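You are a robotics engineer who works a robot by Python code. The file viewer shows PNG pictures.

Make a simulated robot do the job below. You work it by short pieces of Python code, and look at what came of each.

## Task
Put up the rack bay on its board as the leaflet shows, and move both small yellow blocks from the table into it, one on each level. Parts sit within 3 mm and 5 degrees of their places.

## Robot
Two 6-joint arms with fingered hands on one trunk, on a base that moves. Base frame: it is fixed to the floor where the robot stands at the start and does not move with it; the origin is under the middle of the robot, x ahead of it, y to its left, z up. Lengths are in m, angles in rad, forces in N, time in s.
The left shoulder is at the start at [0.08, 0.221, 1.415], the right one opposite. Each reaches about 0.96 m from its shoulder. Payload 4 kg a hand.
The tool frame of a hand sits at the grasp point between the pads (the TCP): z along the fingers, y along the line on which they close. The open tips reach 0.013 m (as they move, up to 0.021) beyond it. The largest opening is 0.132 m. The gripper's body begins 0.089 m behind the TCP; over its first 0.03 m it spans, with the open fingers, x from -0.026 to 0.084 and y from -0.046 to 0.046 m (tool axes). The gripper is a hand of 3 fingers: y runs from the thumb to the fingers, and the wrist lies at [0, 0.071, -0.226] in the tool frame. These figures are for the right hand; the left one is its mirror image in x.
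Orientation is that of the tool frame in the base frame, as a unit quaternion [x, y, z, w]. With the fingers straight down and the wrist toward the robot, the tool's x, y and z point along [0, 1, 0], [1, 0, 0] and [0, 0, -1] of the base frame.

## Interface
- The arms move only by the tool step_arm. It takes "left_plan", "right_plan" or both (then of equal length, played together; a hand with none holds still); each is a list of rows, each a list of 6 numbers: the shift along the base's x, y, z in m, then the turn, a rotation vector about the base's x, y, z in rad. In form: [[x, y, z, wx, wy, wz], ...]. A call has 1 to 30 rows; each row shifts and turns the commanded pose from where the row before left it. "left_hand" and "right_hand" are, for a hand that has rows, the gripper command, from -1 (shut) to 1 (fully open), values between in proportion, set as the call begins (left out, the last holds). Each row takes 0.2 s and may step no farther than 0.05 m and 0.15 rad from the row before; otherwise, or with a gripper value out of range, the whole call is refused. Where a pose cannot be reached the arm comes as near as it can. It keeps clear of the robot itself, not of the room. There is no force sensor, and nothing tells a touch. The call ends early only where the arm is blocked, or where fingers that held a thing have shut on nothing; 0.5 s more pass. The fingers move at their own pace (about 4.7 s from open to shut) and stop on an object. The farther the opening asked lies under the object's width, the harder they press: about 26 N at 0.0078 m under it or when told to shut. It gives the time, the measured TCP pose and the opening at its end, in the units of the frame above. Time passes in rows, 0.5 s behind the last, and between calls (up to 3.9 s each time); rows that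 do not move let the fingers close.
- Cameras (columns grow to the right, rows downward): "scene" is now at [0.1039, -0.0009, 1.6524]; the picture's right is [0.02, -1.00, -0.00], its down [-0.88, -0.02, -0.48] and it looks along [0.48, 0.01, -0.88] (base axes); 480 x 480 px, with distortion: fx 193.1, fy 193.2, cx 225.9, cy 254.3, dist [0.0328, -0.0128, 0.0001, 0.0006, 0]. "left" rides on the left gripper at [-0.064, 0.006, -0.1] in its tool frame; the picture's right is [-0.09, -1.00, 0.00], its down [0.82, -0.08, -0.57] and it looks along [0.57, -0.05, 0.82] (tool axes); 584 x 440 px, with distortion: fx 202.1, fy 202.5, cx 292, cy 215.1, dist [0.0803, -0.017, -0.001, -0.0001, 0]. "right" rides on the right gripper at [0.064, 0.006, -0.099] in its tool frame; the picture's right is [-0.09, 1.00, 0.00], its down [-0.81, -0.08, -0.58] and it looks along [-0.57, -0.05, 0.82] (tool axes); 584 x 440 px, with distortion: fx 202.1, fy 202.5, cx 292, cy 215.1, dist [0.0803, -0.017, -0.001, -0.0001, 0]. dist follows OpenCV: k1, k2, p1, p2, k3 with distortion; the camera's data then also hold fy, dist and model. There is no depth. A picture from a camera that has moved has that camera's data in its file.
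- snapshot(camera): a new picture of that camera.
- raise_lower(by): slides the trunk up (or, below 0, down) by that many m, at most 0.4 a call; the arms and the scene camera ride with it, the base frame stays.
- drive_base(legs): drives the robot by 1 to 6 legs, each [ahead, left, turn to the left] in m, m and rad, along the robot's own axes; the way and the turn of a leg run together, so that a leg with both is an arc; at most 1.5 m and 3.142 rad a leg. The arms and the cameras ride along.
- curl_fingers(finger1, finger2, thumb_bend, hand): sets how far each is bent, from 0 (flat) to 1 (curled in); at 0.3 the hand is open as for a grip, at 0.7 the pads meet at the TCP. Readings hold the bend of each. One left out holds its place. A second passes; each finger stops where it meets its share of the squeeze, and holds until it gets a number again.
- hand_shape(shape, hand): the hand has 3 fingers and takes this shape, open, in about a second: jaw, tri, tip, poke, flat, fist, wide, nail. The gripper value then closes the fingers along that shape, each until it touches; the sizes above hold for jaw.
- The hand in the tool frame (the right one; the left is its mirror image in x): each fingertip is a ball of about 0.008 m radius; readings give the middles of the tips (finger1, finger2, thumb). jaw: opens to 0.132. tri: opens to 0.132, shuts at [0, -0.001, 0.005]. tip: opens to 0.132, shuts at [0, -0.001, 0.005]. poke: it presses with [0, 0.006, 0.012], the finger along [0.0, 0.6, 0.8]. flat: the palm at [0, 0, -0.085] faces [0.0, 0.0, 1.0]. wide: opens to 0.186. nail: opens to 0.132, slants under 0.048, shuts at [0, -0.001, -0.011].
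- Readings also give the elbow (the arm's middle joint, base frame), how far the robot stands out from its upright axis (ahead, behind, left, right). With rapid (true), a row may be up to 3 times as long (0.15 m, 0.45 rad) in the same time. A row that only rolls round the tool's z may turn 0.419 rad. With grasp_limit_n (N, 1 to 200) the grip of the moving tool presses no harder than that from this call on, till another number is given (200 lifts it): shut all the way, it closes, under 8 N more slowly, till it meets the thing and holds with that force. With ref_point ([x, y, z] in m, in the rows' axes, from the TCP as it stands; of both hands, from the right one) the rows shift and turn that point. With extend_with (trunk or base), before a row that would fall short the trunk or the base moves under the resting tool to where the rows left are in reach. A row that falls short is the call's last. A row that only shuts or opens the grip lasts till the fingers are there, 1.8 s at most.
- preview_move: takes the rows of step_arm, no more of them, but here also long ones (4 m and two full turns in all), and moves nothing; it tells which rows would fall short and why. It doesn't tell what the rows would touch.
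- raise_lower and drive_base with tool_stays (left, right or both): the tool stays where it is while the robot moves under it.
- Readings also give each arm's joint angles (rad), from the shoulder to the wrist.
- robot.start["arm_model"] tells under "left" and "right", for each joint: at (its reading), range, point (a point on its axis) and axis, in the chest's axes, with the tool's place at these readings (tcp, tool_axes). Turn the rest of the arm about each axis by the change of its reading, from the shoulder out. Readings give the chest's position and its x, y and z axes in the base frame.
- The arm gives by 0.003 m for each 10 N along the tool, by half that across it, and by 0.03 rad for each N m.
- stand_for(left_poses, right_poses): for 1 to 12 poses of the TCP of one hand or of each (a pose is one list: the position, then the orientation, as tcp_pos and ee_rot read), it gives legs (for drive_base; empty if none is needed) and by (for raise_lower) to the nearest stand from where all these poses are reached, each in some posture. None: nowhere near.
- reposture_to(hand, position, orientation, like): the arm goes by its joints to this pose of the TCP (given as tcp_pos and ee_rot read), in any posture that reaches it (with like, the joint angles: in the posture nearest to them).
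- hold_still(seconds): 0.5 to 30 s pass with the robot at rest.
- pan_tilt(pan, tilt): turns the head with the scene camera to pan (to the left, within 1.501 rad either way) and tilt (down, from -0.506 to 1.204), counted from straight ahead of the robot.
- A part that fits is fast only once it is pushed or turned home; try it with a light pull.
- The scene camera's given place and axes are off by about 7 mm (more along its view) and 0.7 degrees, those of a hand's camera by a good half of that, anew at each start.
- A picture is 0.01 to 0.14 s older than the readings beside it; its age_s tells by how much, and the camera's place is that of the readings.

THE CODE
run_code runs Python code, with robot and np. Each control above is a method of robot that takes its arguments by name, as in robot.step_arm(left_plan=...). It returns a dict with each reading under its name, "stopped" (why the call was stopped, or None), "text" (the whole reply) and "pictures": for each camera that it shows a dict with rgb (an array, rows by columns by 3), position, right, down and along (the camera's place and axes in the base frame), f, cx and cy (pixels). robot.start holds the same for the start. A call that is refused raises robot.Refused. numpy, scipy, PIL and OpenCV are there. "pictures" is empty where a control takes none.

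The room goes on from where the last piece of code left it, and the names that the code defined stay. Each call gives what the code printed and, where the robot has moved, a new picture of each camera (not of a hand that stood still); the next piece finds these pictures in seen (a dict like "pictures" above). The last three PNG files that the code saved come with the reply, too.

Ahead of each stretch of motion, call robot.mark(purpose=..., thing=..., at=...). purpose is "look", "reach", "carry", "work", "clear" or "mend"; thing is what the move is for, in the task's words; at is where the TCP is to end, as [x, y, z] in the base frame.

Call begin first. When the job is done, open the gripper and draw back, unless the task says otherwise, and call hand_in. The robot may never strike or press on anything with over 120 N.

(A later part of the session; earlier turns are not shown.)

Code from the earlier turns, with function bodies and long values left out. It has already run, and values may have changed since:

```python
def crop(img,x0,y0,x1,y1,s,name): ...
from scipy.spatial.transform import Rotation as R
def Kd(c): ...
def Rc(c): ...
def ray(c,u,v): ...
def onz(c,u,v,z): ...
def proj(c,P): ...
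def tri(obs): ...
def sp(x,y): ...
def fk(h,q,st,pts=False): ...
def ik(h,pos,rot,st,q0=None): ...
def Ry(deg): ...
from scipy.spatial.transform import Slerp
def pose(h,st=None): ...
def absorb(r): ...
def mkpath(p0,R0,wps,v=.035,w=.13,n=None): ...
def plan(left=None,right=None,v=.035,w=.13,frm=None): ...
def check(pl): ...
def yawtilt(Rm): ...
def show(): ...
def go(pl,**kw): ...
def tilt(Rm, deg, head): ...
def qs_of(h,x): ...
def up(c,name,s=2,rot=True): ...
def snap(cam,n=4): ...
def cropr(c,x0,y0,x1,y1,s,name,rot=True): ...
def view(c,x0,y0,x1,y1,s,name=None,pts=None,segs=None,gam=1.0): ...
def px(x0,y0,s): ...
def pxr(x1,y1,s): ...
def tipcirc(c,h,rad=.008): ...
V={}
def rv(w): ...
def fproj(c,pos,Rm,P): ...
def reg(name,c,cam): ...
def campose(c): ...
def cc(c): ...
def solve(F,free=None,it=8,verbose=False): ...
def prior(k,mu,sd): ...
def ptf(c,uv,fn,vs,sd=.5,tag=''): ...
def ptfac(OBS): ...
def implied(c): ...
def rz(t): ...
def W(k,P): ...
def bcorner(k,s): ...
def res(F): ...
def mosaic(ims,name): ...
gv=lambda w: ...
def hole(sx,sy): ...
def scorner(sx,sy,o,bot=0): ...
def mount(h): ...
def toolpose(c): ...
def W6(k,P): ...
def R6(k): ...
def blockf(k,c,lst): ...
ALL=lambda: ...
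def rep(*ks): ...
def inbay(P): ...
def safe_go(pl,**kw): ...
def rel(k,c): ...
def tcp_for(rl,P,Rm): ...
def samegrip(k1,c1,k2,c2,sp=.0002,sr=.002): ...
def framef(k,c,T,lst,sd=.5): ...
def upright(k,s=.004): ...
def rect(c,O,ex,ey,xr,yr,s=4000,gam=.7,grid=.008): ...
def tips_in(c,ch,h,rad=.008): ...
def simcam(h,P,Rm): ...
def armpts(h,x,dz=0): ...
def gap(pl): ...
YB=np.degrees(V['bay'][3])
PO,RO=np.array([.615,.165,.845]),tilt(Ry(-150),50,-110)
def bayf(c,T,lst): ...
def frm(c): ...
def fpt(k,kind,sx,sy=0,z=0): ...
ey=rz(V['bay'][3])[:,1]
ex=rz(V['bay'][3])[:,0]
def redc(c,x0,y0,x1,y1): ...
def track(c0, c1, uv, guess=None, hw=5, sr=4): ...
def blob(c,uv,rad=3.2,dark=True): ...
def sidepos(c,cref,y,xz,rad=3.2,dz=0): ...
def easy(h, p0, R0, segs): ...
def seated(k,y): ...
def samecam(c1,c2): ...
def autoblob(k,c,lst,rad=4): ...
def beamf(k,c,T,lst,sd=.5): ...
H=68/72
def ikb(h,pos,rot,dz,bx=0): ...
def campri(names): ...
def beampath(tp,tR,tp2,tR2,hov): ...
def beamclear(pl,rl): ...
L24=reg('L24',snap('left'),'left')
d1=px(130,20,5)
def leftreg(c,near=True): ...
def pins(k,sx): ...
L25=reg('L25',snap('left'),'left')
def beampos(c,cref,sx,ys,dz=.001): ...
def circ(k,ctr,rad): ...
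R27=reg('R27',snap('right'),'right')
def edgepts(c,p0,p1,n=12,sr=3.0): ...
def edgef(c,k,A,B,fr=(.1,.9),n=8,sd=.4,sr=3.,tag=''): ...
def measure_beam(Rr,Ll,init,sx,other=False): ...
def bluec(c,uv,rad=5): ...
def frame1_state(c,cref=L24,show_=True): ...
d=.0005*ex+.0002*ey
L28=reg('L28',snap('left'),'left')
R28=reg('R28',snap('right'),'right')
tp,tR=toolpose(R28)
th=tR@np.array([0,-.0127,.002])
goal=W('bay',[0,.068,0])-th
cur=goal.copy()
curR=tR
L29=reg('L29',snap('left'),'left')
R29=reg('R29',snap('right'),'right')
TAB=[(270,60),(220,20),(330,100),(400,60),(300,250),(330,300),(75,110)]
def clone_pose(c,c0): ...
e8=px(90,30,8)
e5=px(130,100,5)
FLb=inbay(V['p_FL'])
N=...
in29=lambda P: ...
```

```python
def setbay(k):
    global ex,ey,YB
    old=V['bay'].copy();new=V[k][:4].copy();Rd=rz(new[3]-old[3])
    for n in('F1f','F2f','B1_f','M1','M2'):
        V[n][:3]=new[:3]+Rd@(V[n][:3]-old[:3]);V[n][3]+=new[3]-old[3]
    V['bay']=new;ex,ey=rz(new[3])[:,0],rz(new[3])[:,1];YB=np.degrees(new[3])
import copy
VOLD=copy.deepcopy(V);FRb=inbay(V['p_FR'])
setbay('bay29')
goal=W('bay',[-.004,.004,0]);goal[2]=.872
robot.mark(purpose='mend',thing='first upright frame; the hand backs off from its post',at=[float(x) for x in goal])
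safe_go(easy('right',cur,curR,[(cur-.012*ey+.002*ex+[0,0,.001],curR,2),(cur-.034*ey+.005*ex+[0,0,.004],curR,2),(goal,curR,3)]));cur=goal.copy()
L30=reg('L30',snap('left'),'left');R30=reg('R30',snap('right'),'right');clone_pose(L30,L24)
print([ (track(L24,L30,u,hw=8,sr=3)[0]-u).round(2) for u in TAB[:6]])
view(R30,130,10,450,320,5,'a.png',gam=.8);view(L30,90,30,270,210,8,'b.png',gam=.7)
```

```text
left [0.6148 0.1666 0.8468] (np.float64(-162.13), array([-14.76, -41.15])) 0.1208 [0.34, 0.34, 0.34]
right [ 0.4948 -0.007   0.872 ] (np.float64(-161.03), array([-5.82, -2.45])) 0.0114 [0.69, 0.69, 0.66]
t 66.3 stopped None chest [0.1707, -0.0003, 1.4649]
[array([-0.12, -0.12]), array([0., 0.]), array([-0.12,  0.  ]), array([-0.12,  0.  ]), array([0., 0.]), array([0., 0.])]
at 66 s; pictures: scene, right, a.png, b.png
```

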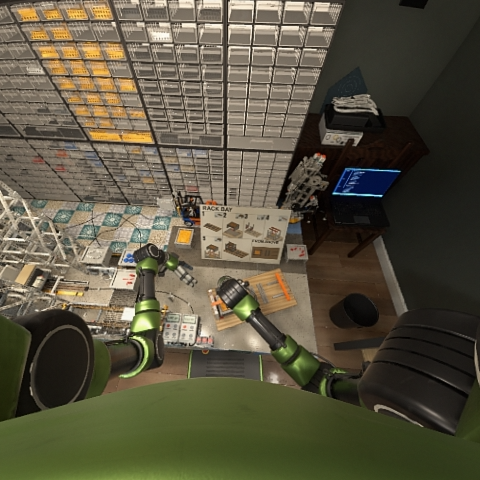

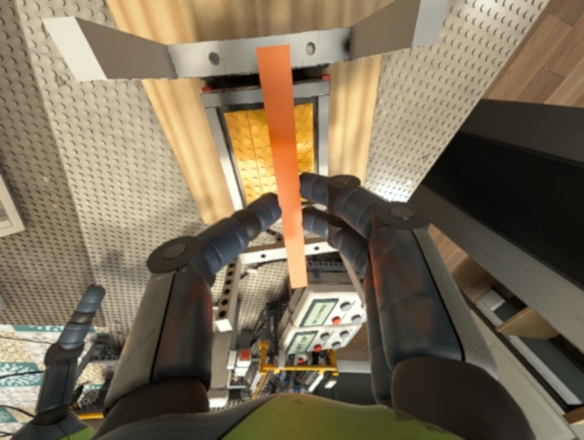

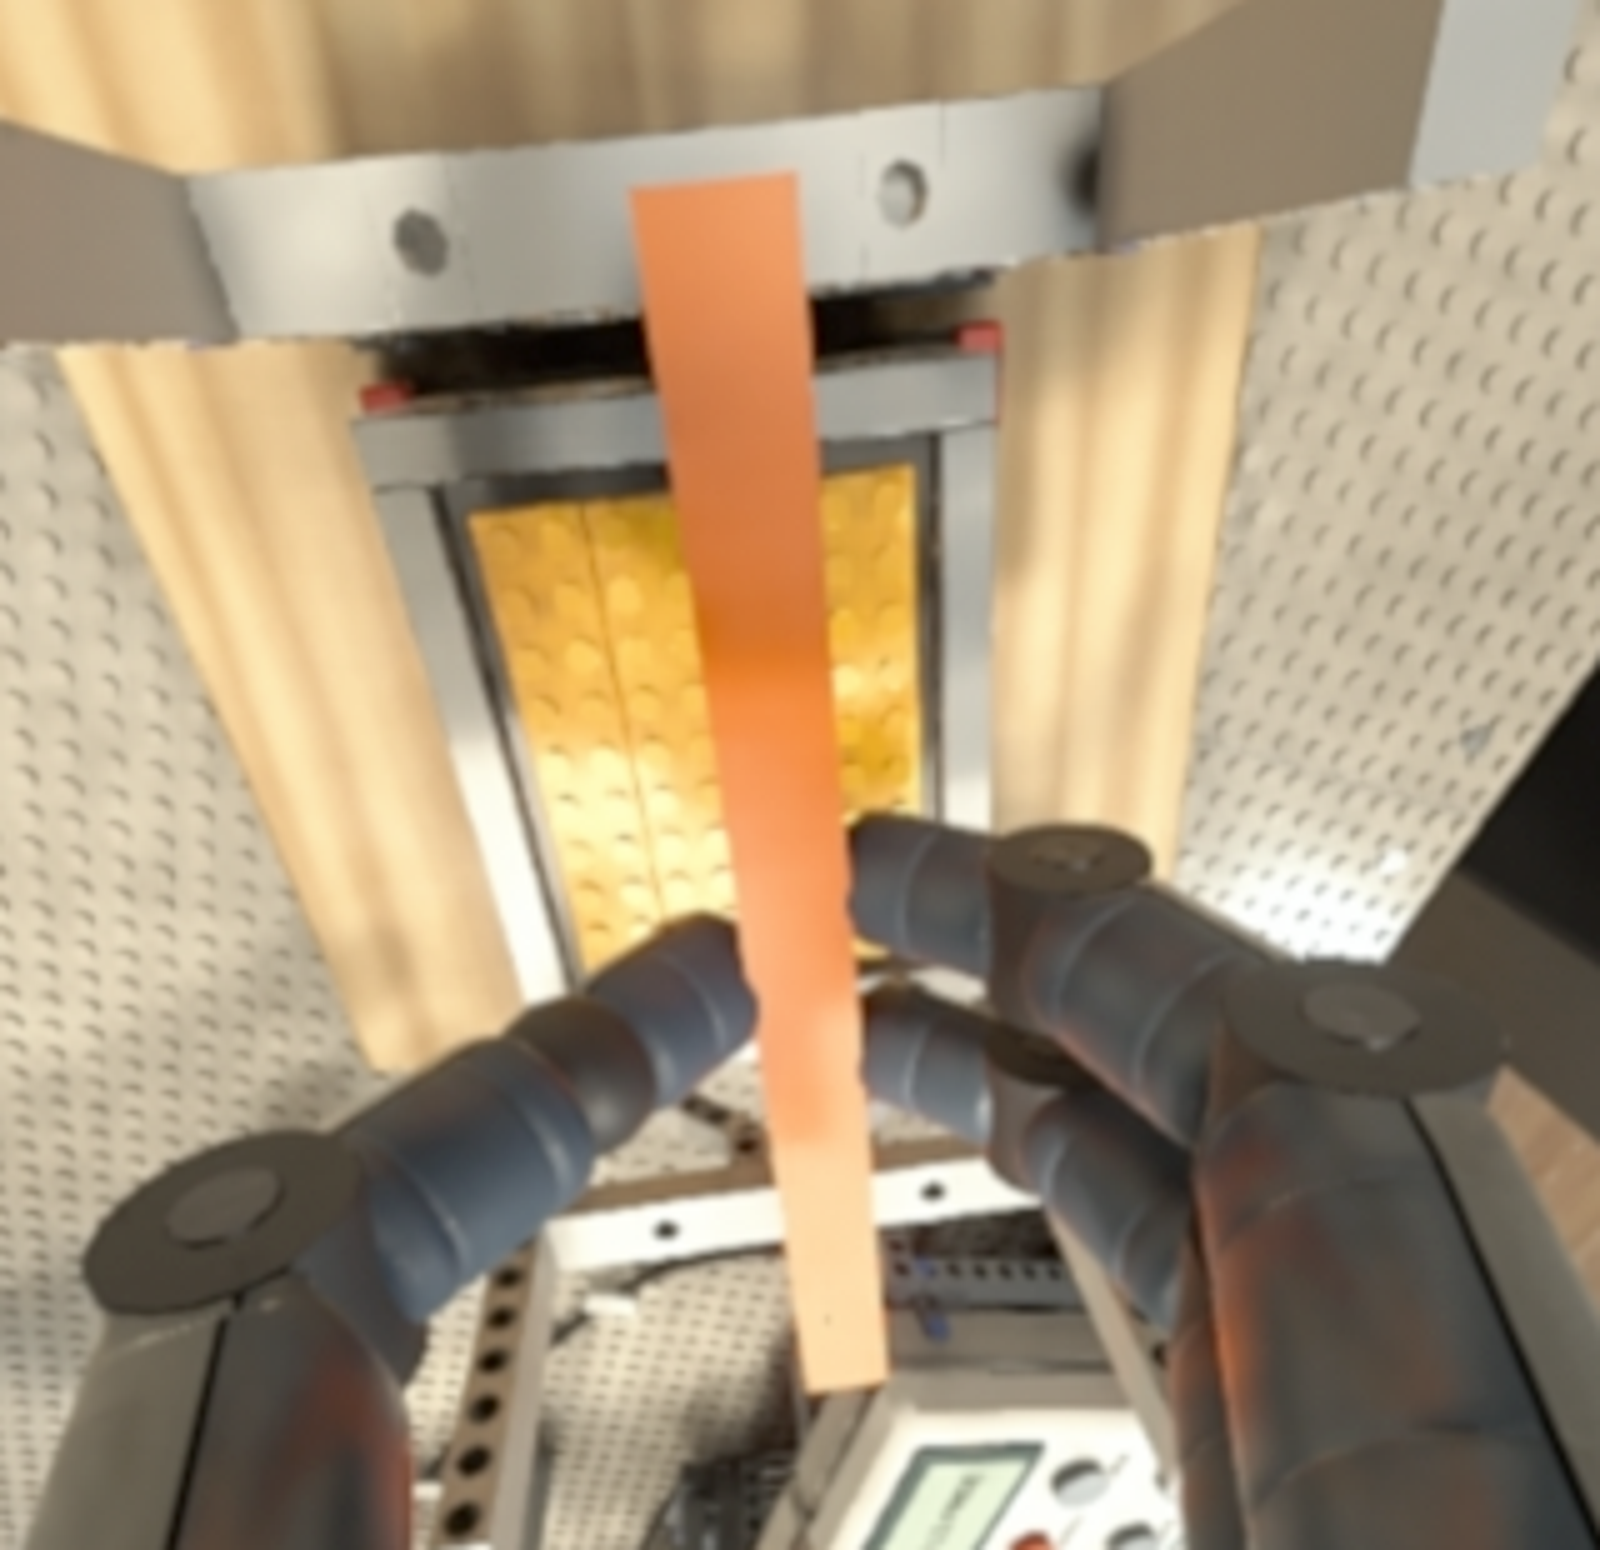

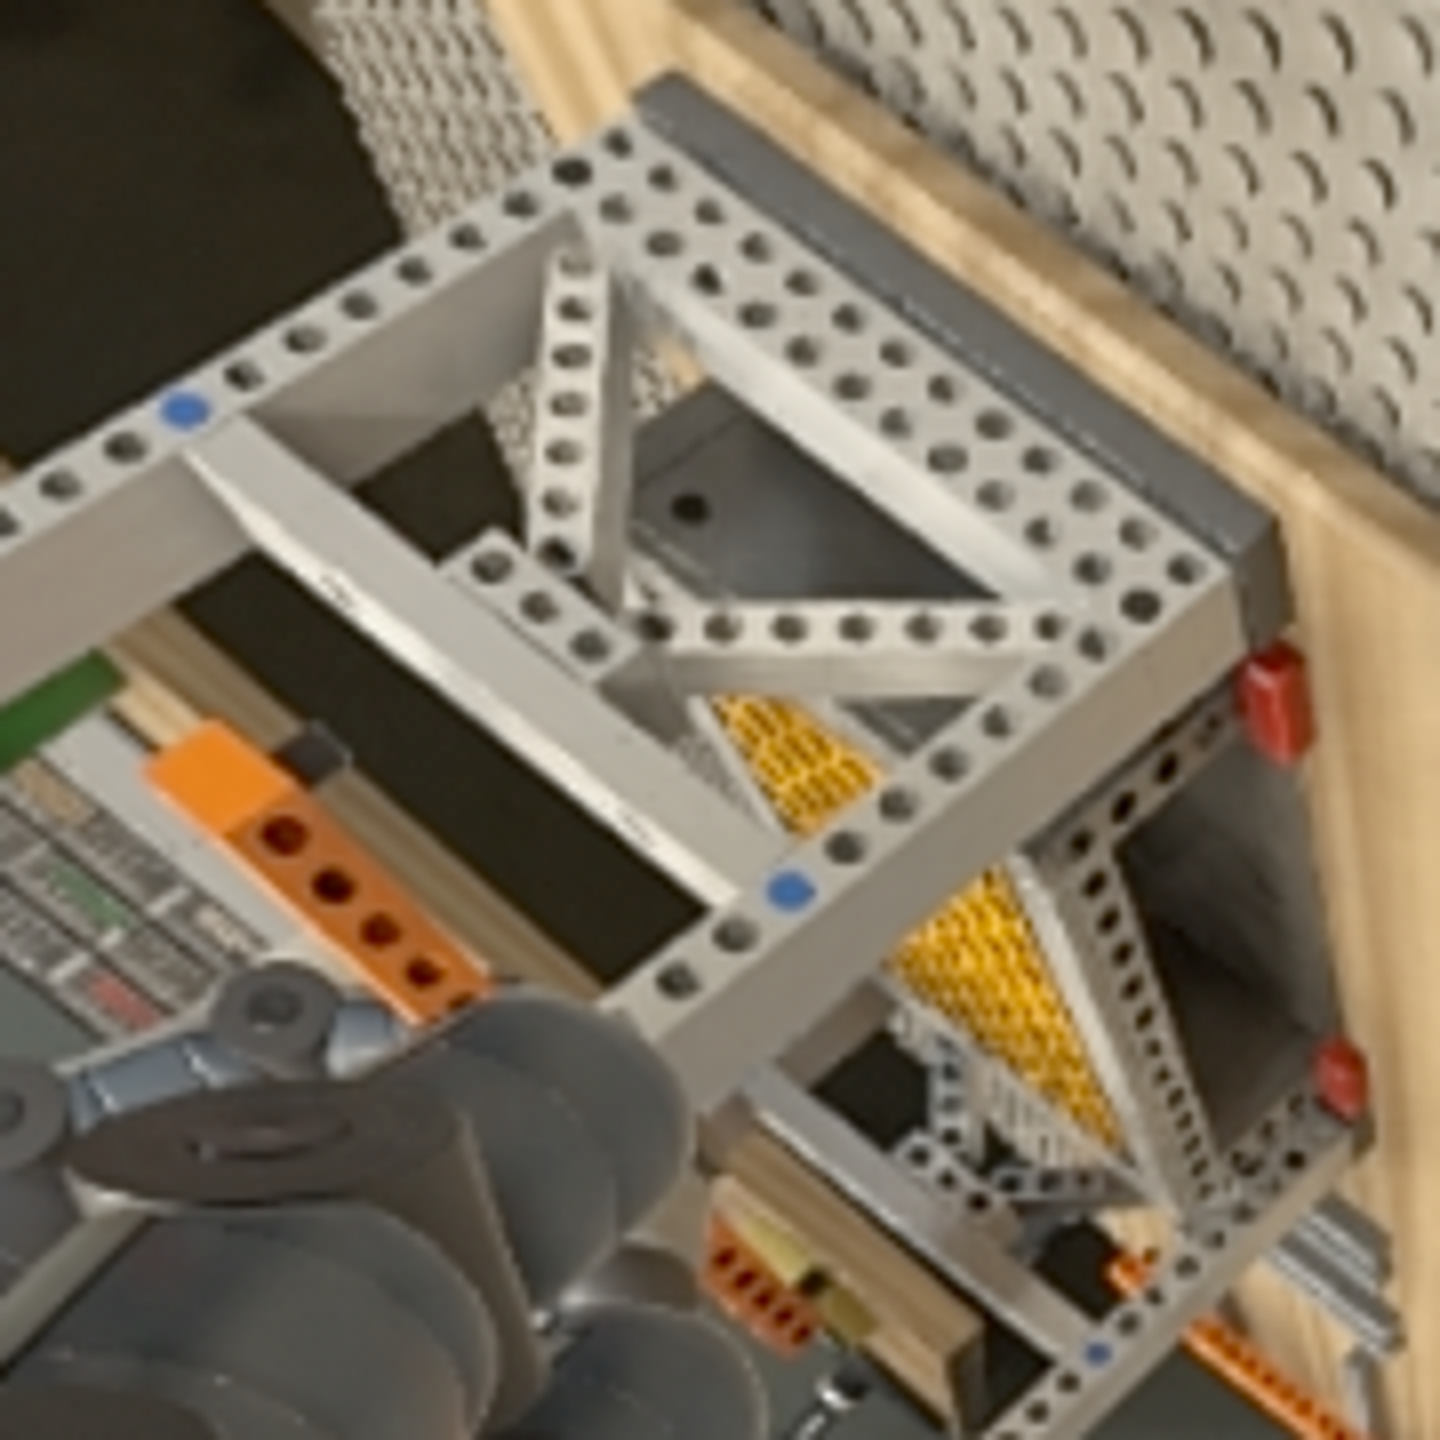

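```python
f5=px(130,10,5)
for k,k0 in(('F1_30','F1f'),('F2_30','F2f'),('B1_30','B1_f'),('bay30','bay')): V[k]=V[k0].copy()
V['M_30']=np.r_[cur-[0,0,.007],V['bay'][3]+np.pi/2,0,0]
N=framef('F1_30',L30,e8,[((185,410),('blue',-1,1)),((790,891),('blue',1,1)),((571,172),('side',-.048,1,.012)),((1140,605),('side',.048,1,.012)),((539,606),('side',0,1,.06))])
N+=framef('F1_30',R30,f5,[((667,1229),('hole',1)),((933,1191),('hole',-1)),((461,1521),('side',.048,-1,.124)),((507,1278),('side',.048,-1,.084))])
N+=framef('F2_30',L30,e8,[((1098,1353),('blue',1,1)),((1294,1160),('side',.048,1,.012))])+framef('F2_30',R30,f5,[((421,242),('hole',1)),((903,192),('hole',-1)),((187,177),('junc',1,-1)),((1104,85),('junc',-1,-1)),((1409,187),('topin',-1,1))])
for uv,P in[((628,100),(-.0517,.0757,0)),((676,68),(-.0517,.0757,-.0073)),((1236,551),(.0517,.0757,0)),((1276,516),(.0517,.0757,-.0073)),((1353,1162),(.0517,-.0757,0))]:
    N.append(ptf(L30,e8(*uv),(lambda P=P:W('bay30',P)),['bay30'],tag='strip'))
N+=[prior('bay30',V['bay'],[.02,.02,.0002,.2])]+blockf('B1_30',R30,[(f5(350,424),(1,-1,1)),(f5(997,358),(-1,-1,1))])+blockf('B1_30',L30,[(e8(1173,1222),(1,-1,1))])
N+=[dict(v=['B1_30','bay30'],f=lambda:np.r_[(V['B1_30'][:3]-W('bay30',[.0012,-.0002,-.0072]))/[.002,.002,.0002],(V['B1_30'][3]-V['bay30'][3])/.02,V['B1_30'][4:]/.001],tag='blk')]
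N+=[dict(v=[k,'bay30'],f=lambda k=k,y=y:np.r_[(V[k][:3]-W('bay30',[0,y,0]))/[.0003,.0003,.003],(V[k][3]-V['bay30'][3])/.004,V[k][4:]/.01],tag=k) for k,y in(('F2_30',-.068),('F1_30',.068))]
N+=beamf('M_30',R30,f5,[((628,189),(-1,-1,1)),((797,170),(-1,1,1)),((807,1394),(1,-1,1)),((889,1381),(1,1,1))])+beamf('M_30',L30,e8,[((139,768),(1,1,1)),((215,712),(1,1,0)),((293,783),(1,-1,0)),((284,834),(H,-1,.5)),((422,974),(44/72,-1,.5)),((795,1331),(-H,-1,.5))])
sd=solve(N+campri(['R30']),{'F1_30','F2_30','B1_30','bay30','n_R30','M_30'},it=25);res(N);rep('bay30','F1_30','F2_30','B1_30','M_30');print(toolpose(R30)[0],yawtilt(toolpose(R30)[1]),cur)
setbay('bay30');print(inbay([V[k][:3] for k in('F1_30','F2_30','B1_30')]))
def handpts(h,wd):
    t=wd/2+.008;y1=.025+.52*t;y2=.039+.33*t;out=[]
    for x,s in((.012,1),(-.012,1),(0,-1)):
        ch=[(t,.005,.008),(y1,-.0145,.011),(y2,-.048,.014),(.03,-.095,.015)]
        for a_,b_ in zip(ch[:-1],ch[1:]):
            for q in np.linspace(a_,b_,6): out.append([x,s*q[0],q[1],q[2]])
    out+=[[x*(1 if h=='right' else -1),y,-.089,0] for x in np.linspace(-.026,.084,12) for y in np.linspace(-.046,.046,10)]
    return np.array(out)
def boxes(beams=()):
    B=[((sx*.048,sy*.068,.064),(.004,.006,.0655)) for sx in(-1,1) for sy in(-1,1)]+[((0,sy*.068,.036),(.044,.006,.0375)) for sy in(-1,1)]+[((0,0,.016),(.044,.052,.023))]
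    return B+[((sx*.024,0,.077),(.006,.072,.005)) for sx in beams]
def clear(pl,h,pts,B):
    P,Q=pl[h][1],pl[h][2];t=np.arange(len(P));s=np.arange(0,len(P)-1+.01,.5);out=[]
    for p_,q_ in zip(np.array([np.interp(s,t,P[:,i]) for i in range(3)]).T,Slerp(t,Q)(s).as_matrix()):
        w=inbay(p_+pts[:,:3]@q_.T);out.append(min((np.linalg.norm(np.maximum(np.abs(w-c)-hs,0),axis=1)-pts[:,3]).min() for c,hs in B))
    return (np.array(out)*1000).round().astype(int)
def beampts(rl): 
    q=np.array([[x,y,z] for x in np.linspace(-.072,.072,25) for y in(-.006,.006) for z in(0,.01)]+[[-.068,0,-.0075],[.068,0,-.0075]]);return np.c_[rl[0]+q@rl[1].T,np.zeros(len(q))]
rl=rel('M_30',R30);tp,tR=toolpose(R30);print(rl)
tp2,tR2=tcp_for(rl,W('bay',[0,-.2375,.0003]),rz(V['bay'][3]));print(tp2,yawtilt(tR2))
def backpath(tp,tR,tp2,tR2,hov):
    sl=Slerp([0,1],R.from_matrix([tR,tR2]));Rf=lambda f:sl(f).as_matrix();Pf=lambda f,z:np.r_[(tp+(tp2-tp)*f)[:2],z]
    return easy('right',tp,tR,[(Pf(0,.922),Rf(0),3),(Pf(.3,.936),Rf(.33),4),(Pf(.75,.915),Rf(.67),4),(Pf(1,tp2[2]+.035),Rf(1),4),(tp2+[0,0,hov],tR2,2)])
pl=backpath(tp,tR,tp2,tR2,.006);print(clear(pl,'right',handpts('right',.011),boxes()),clear(pl,'right',beampts(rl),boxes()));check(pl)
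```

```text
L30 F1_30('blue', -1, 1)[0.2 0.1]; L30 F1_30('blue', 1, 1)[ 0.1 -0.2]; L30 F1_30('side', -0.048, 1, 0.012)[0.1 0.4]; L30 F1_30('side', 0.048, 1, 0.012)[-0.1  0.2]; L30 F1_30('side', 0, 1, 0.06)[0.2 0.1]; R30 F1_30('hole', 1)[-0.3  0.4]; R30 F1_30('hole', -1)[0.  0.3]; R30 F1_30('side', 0.048, -1, 0.124)[ 0.1 -0.3]; R30 F1_30('side', 0.048, -1, 0.084)[0.4 0.2]; L30 F2_30('blue', 1, 1)[-0.3 -0.4]; L30 F2_30('side', 0.048, 1, 0.012)[-0.  0.]; R30 F2_30('hole', 1)[0.8 0.5]; R30 F2_30('hole', -1)[0.1 0.6]; R30 F2_30('junc', 1, -1)[-0.7 -0.5]; R30 F2_30('junc', -1, -1)[ 0.2 -0.5]; R30 F2_30('topin', -1, 1)[-0.3 -0.1]; L30 strip[ 0.2 -0.5]; L30 strip[-0.3  0. ]; L30 strip[-0.  -0.1]; L30 strip[-0.   0.1]; L30 strip[-0.2  0.7]; prior bay30[ 0.  -0.   0.2  0. ]; R30 B1_30(1, -1, 1)[ 0.4 -0.1]; R30 B1_30(-1, -1, 1)[-0.2 -0. ]; L30 B1_30(1, -1, 1)[ 0.8 -0.3]; blk[ 0.1 -0.2  0.2 -0.2 -0.  -0.1]; F2_30[ 0.   0.1 -0.1  0.   0.1 -0.4]; F1_30[-0.3  0.1  0.2 -0.2  0.   0. ]; R30 M_30[-1 -1  1][-0.1 -0.2]; R30 M_30[-1  1  1][0.1 0.1]; R30 M_30[ 1 -1  1][0.1 0. ]; R30 M_30[1 1 1][-0.4 -0. ]; L30 M_30[1 1 1][-0.7 -0.3]; L30 M_30[1 1 0][0.1 0.4]; L30 M_30[ 1 -1  0][ 0.3 -0.1]; L30 M_30[ 0.9 -1.   0.5][-0.2  0.1]; L30 M_30[ 0.6 -1.   0.5][ 0.1 -0.5]; L30 M_30[-0.9 -1.   0.5][0.3 0.3]
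bay30 [ 0.4998 -0.0099  0.7699  0.3361] +- [0.0003 0.0004 0.0002 0.0026] [19.26]
F1_30 [0.4772 0.0544 0.7714 0.3345 0.0008 0.0001] +- [0.0003 0.0005 0.0002 0.0034 0.005  0.0029] [19.17  0.05  0.  ]
F2_30 [ 0.5222 -0.074   0.7691  0.3364  0.0024 -0.0078] +- [0.0004 0.0005 0.0004 0.0029 0.0034 0.0049] [19.27  0.13 -0.45]
B1_30 [ 0.5013 -0.0103  0.7628  0.3299 -0.0001 -0.0001] +- [0.0004 0.0005 0.0003 0.0048 0.001  0.001 ] [18.9  -0.01 -0.01]
M_30 [ 0.4949 -0.0074  0.8654  1.9038  0.0032 -0.0209] +- [0.0003 0.0005 0.0004 0.0028 0.0103 0.0224] [109.08   0.18  -1.2 ]
[ 0.4942 -0.0072  0.8722] (np.float64(-161.01), array([-6.07, -2.42])) [ 0.4946 -0.0069  0.872 ]
[[-0.0001  0.0681  0.0015]
 [ 0.     -0.068  -0.0009]
 [ 0.0013 -0.0009 -0.0071]]
(array([ 0.0004, -0.0014,  0.0067]), array([[-1.    ,  0.0008,  0.0016],
       [ 0.0011,  0.9909,  0.1346],
       [-0.0015,  0.1346, -0.9909]]))
[ 0.5783 -0.2335  0.777 ] (np.float64(109.2), array([-2.63,  7.25]))
[ 34  35  35  37  41  44  47  51  52  47  42  37  33  32  32  33  36  43
  48  54  61  68  77  83  90  96 100 104 111 113 114 113 112 112 112] [ 14  20  26  34  34  35  38  35  33  32  32  34  35  37  40  36  30  19
  16  24  36  49  63  77  92 106 120 132 144 151 157 157 157 157 157]
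right 17 min [-0.77 -0.26 -0.    1.61 -0.56 -1.5  -2.71] max [-0.07 -0.15 -0.    2.16 -0.25 -1.19 -1.74] end [-0.07 -0.15 -0.    1.61 -0.56 -1.35 -1.74]
every row is in reach
right fingertips at the last pose, as now bent (base frame): [[0.564, -0.227, 0.781], [0.587, -0.22, 0.781], [0.583, -0.245, 0.779]]
at 66 s; pictures: scene
```

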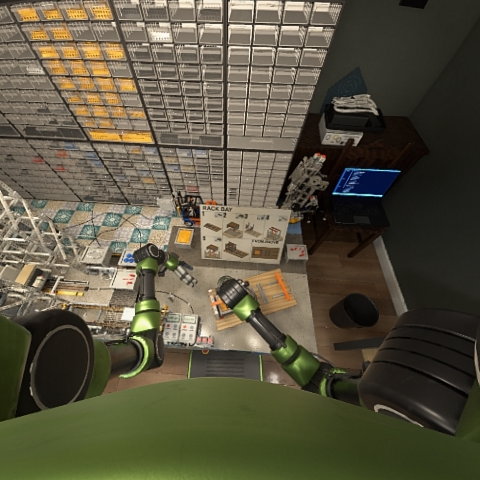

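```python
tp2,tR2=tcp_for(rl,W('bay',[0,-.235,.0003]),rz(V['bay'][3]))
robot.mark(purpose='mend',thing='first orange beam, laid back to free the hand for the loose frame',at=[float(x) for x in tp2])
sl=Slerp([0,1],R.from_matrix([tR,tR2]));Rf=lambda f:sl(f).as_matrix();Pf=lambda f,z:np.r_[(tp+(tp2-tp)*f)[:2],z]
pl=easy('right',tp,tR,[(Pf(0,.922),Rf(0),3),(Pf(.3,.936),Rf(.33),4),(Pf(.75,.915),Rf(.67),4),(Pf(1,tp2[2]+.03),Rf(1),4),(tp2+[0,0,.0002],tR2,3)])
safe_go(pl);cur=tp2+[0,0,.0002];curR=tR2
R31=reg('R31',snap('right'),'right')
r=absorb(robot.step_arm(right_plan=[[0]*6],right_hand=gv(.025)));show()
R32=reg('R32',snap('right'),'right')
RG=tilt(Ry(YB+90),5.5,YB+90)
for dz in(.05,.09,.12,.15,.17): print(dz,[ikb('right',W('bay',P),RG,dz,.167)[0] for P in([0,.068,.072],[0,.068,.1],[0,-.068,.1],[0,-.235,.008],[0,-.283,.008])],ikb('left',PO,RO,dz,.167)[0])
mosaic([view(R31,110,30,370,310,4,gam=.8),view(R32,210,30,370,310,4,gam=.8)],'a.png')
```

```text
left [0.6148 0.1665 0.8467] (np.float64(-162.03), array([-14.82, -41.13])) 0.1208 [0.34, 0.34, 0.34]
right [ 0.5772 -0.2302  0.778 ] (np.float64(109.24), array([-2.8 ,  6.95])) 0.0112 [0.69, 0.69, 0.66]
t 70.3 stopped None chest [0.1712, -0.0006, 1.4649]
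left [0.6146 0.1667 0.8467] (np.float64(-162.13), array([-14.76, -41.15])) 0.1208 [0.34, 0.34, 0.34]
right [ 0.5768 -0.2298  0.7784] (np.float64(109.24), array([-2.8 ,  6.95])) 0.0259 [0.63, 0.62, 0.62]
t 71.7 stopped None chest [0.1708, -0.0003, 1.4649]
0.05 [0.04, -0.04, 0.15, 0.67, 0.75] 0.27
0.09 [0.14, 0.07, 0.24, 0.77, 0.85] 0.21
0.12 [0.22, 0.14, 0.32, 0.84, 0.92] 0.15
0.15 [0.31, 0.23, 0.39, 0.92, 1.01] 0.09
0.17 [0.37, 0.28, 0.44, 0.98, 0.98] 0.04
at 72 s; pictures: scene, right, a.png
```

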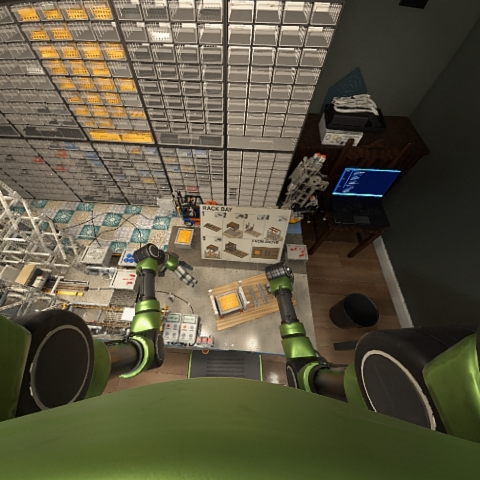

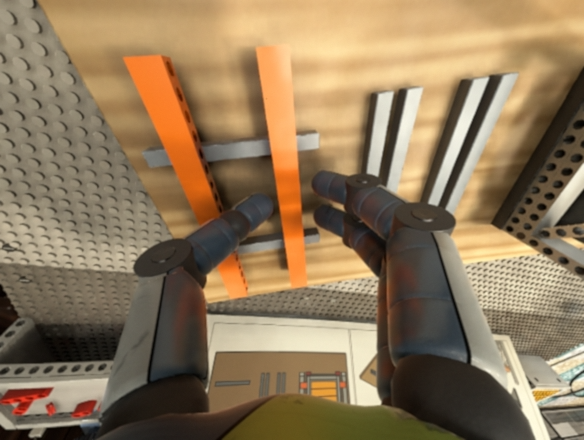

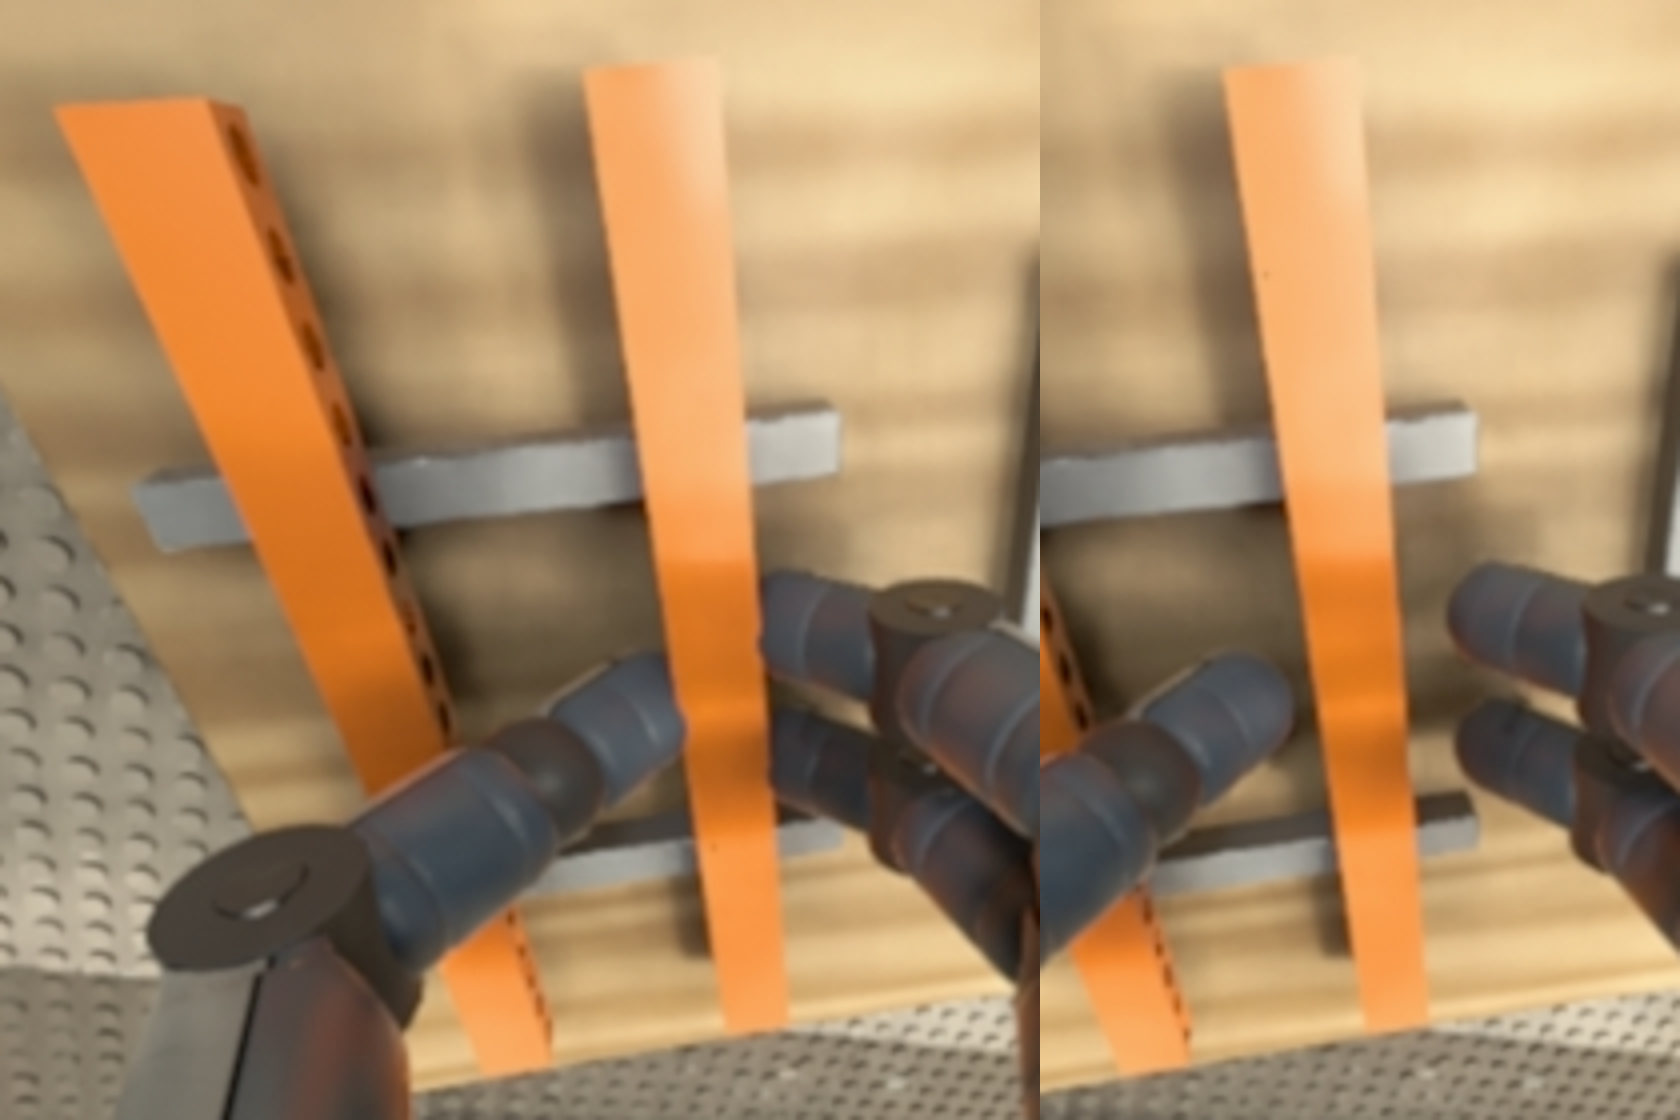

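```python
g=W6('F1_30',[0,0,.0678])-RG@np.array([0,0,.004])
robot.mark(purpose='mend',thing='first upright frame, to be reseated',at=[float(x) for x in g])
absorb(robot.raise_lower(by=.05,tool_stays='left'));show()
R33=reg('R33',snap('right'),'right')
est=(toolpose(R33)[0]+pose('right')[0]-[0,0,.0007]+cur+[0,0,.05])/3;print(toolpose(R33)[0],est)
pl=easy('right',est,curR,[(W('bay',[0,-.13,.098]),RG,4),(W('bay',[0,-.02,.107]),RG,4),(g+[0,0,.026],RG,4),(g,RG,3)])
cl=clear(pl,'right',handpts('right',.026),boxes());print(cl);assert cl.min()>=5
safe_go(pl);cur=g.copy();curR=RG
L34=reg('L34',snap('left'),'left');R34=reg('R34',snap('right'),'right');print(toolpose(R34)[0],g)
mosaic([view(R34,200,60,400,380,5,gam=.8),view(R34,0,60,150,330,5,gam=.8)],'a.png');view(L34,90,30,270,210,8,'b.png',gam=.7)
```

```text
left [0.6143 0.1669 0.8463] (np.float64(-162.26), array([-15.02, -41.13])) 0.1208 [0.34, 0.34, 0.34]
right [ 0.5773 -0.2311  0.8275] (np.float64(109.24), array([-2.8 ,  6.95])) 0.0244 [0.63, 0.62, 0.63]
t 73.1 stopped None chest [0.1724, 0.0003, 1.5146]
[ 0.5768 -0.2318  0.8274] [ 0.5772 -0.2313  0.8271]
[112 106 100  87  74  58  44  33  24  20  18  18  21  18  18  20  26  33
  25  21  20  19  19  18  16  13  10   7   7   7   7]
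left [0.614  0.167  0.8481] (np.float64(-162.13), array([-14.76, -41.15])) 0.1208 [0.34, 0.34, 0.34]
right [0.4788 0.0556 0.8466] (np.float64(109.23), array([-2.01,  5.  ])) 0.0244 [0.63, 0.62, 0.63]
t 76.5 stopped None chest [0.172, 0.0016, 1.514]
[0.4791 0.0535 0.8446] [0.4774 0.054  0.8432]
at 76 s; pictures: scene, right, a.png, b.png
```

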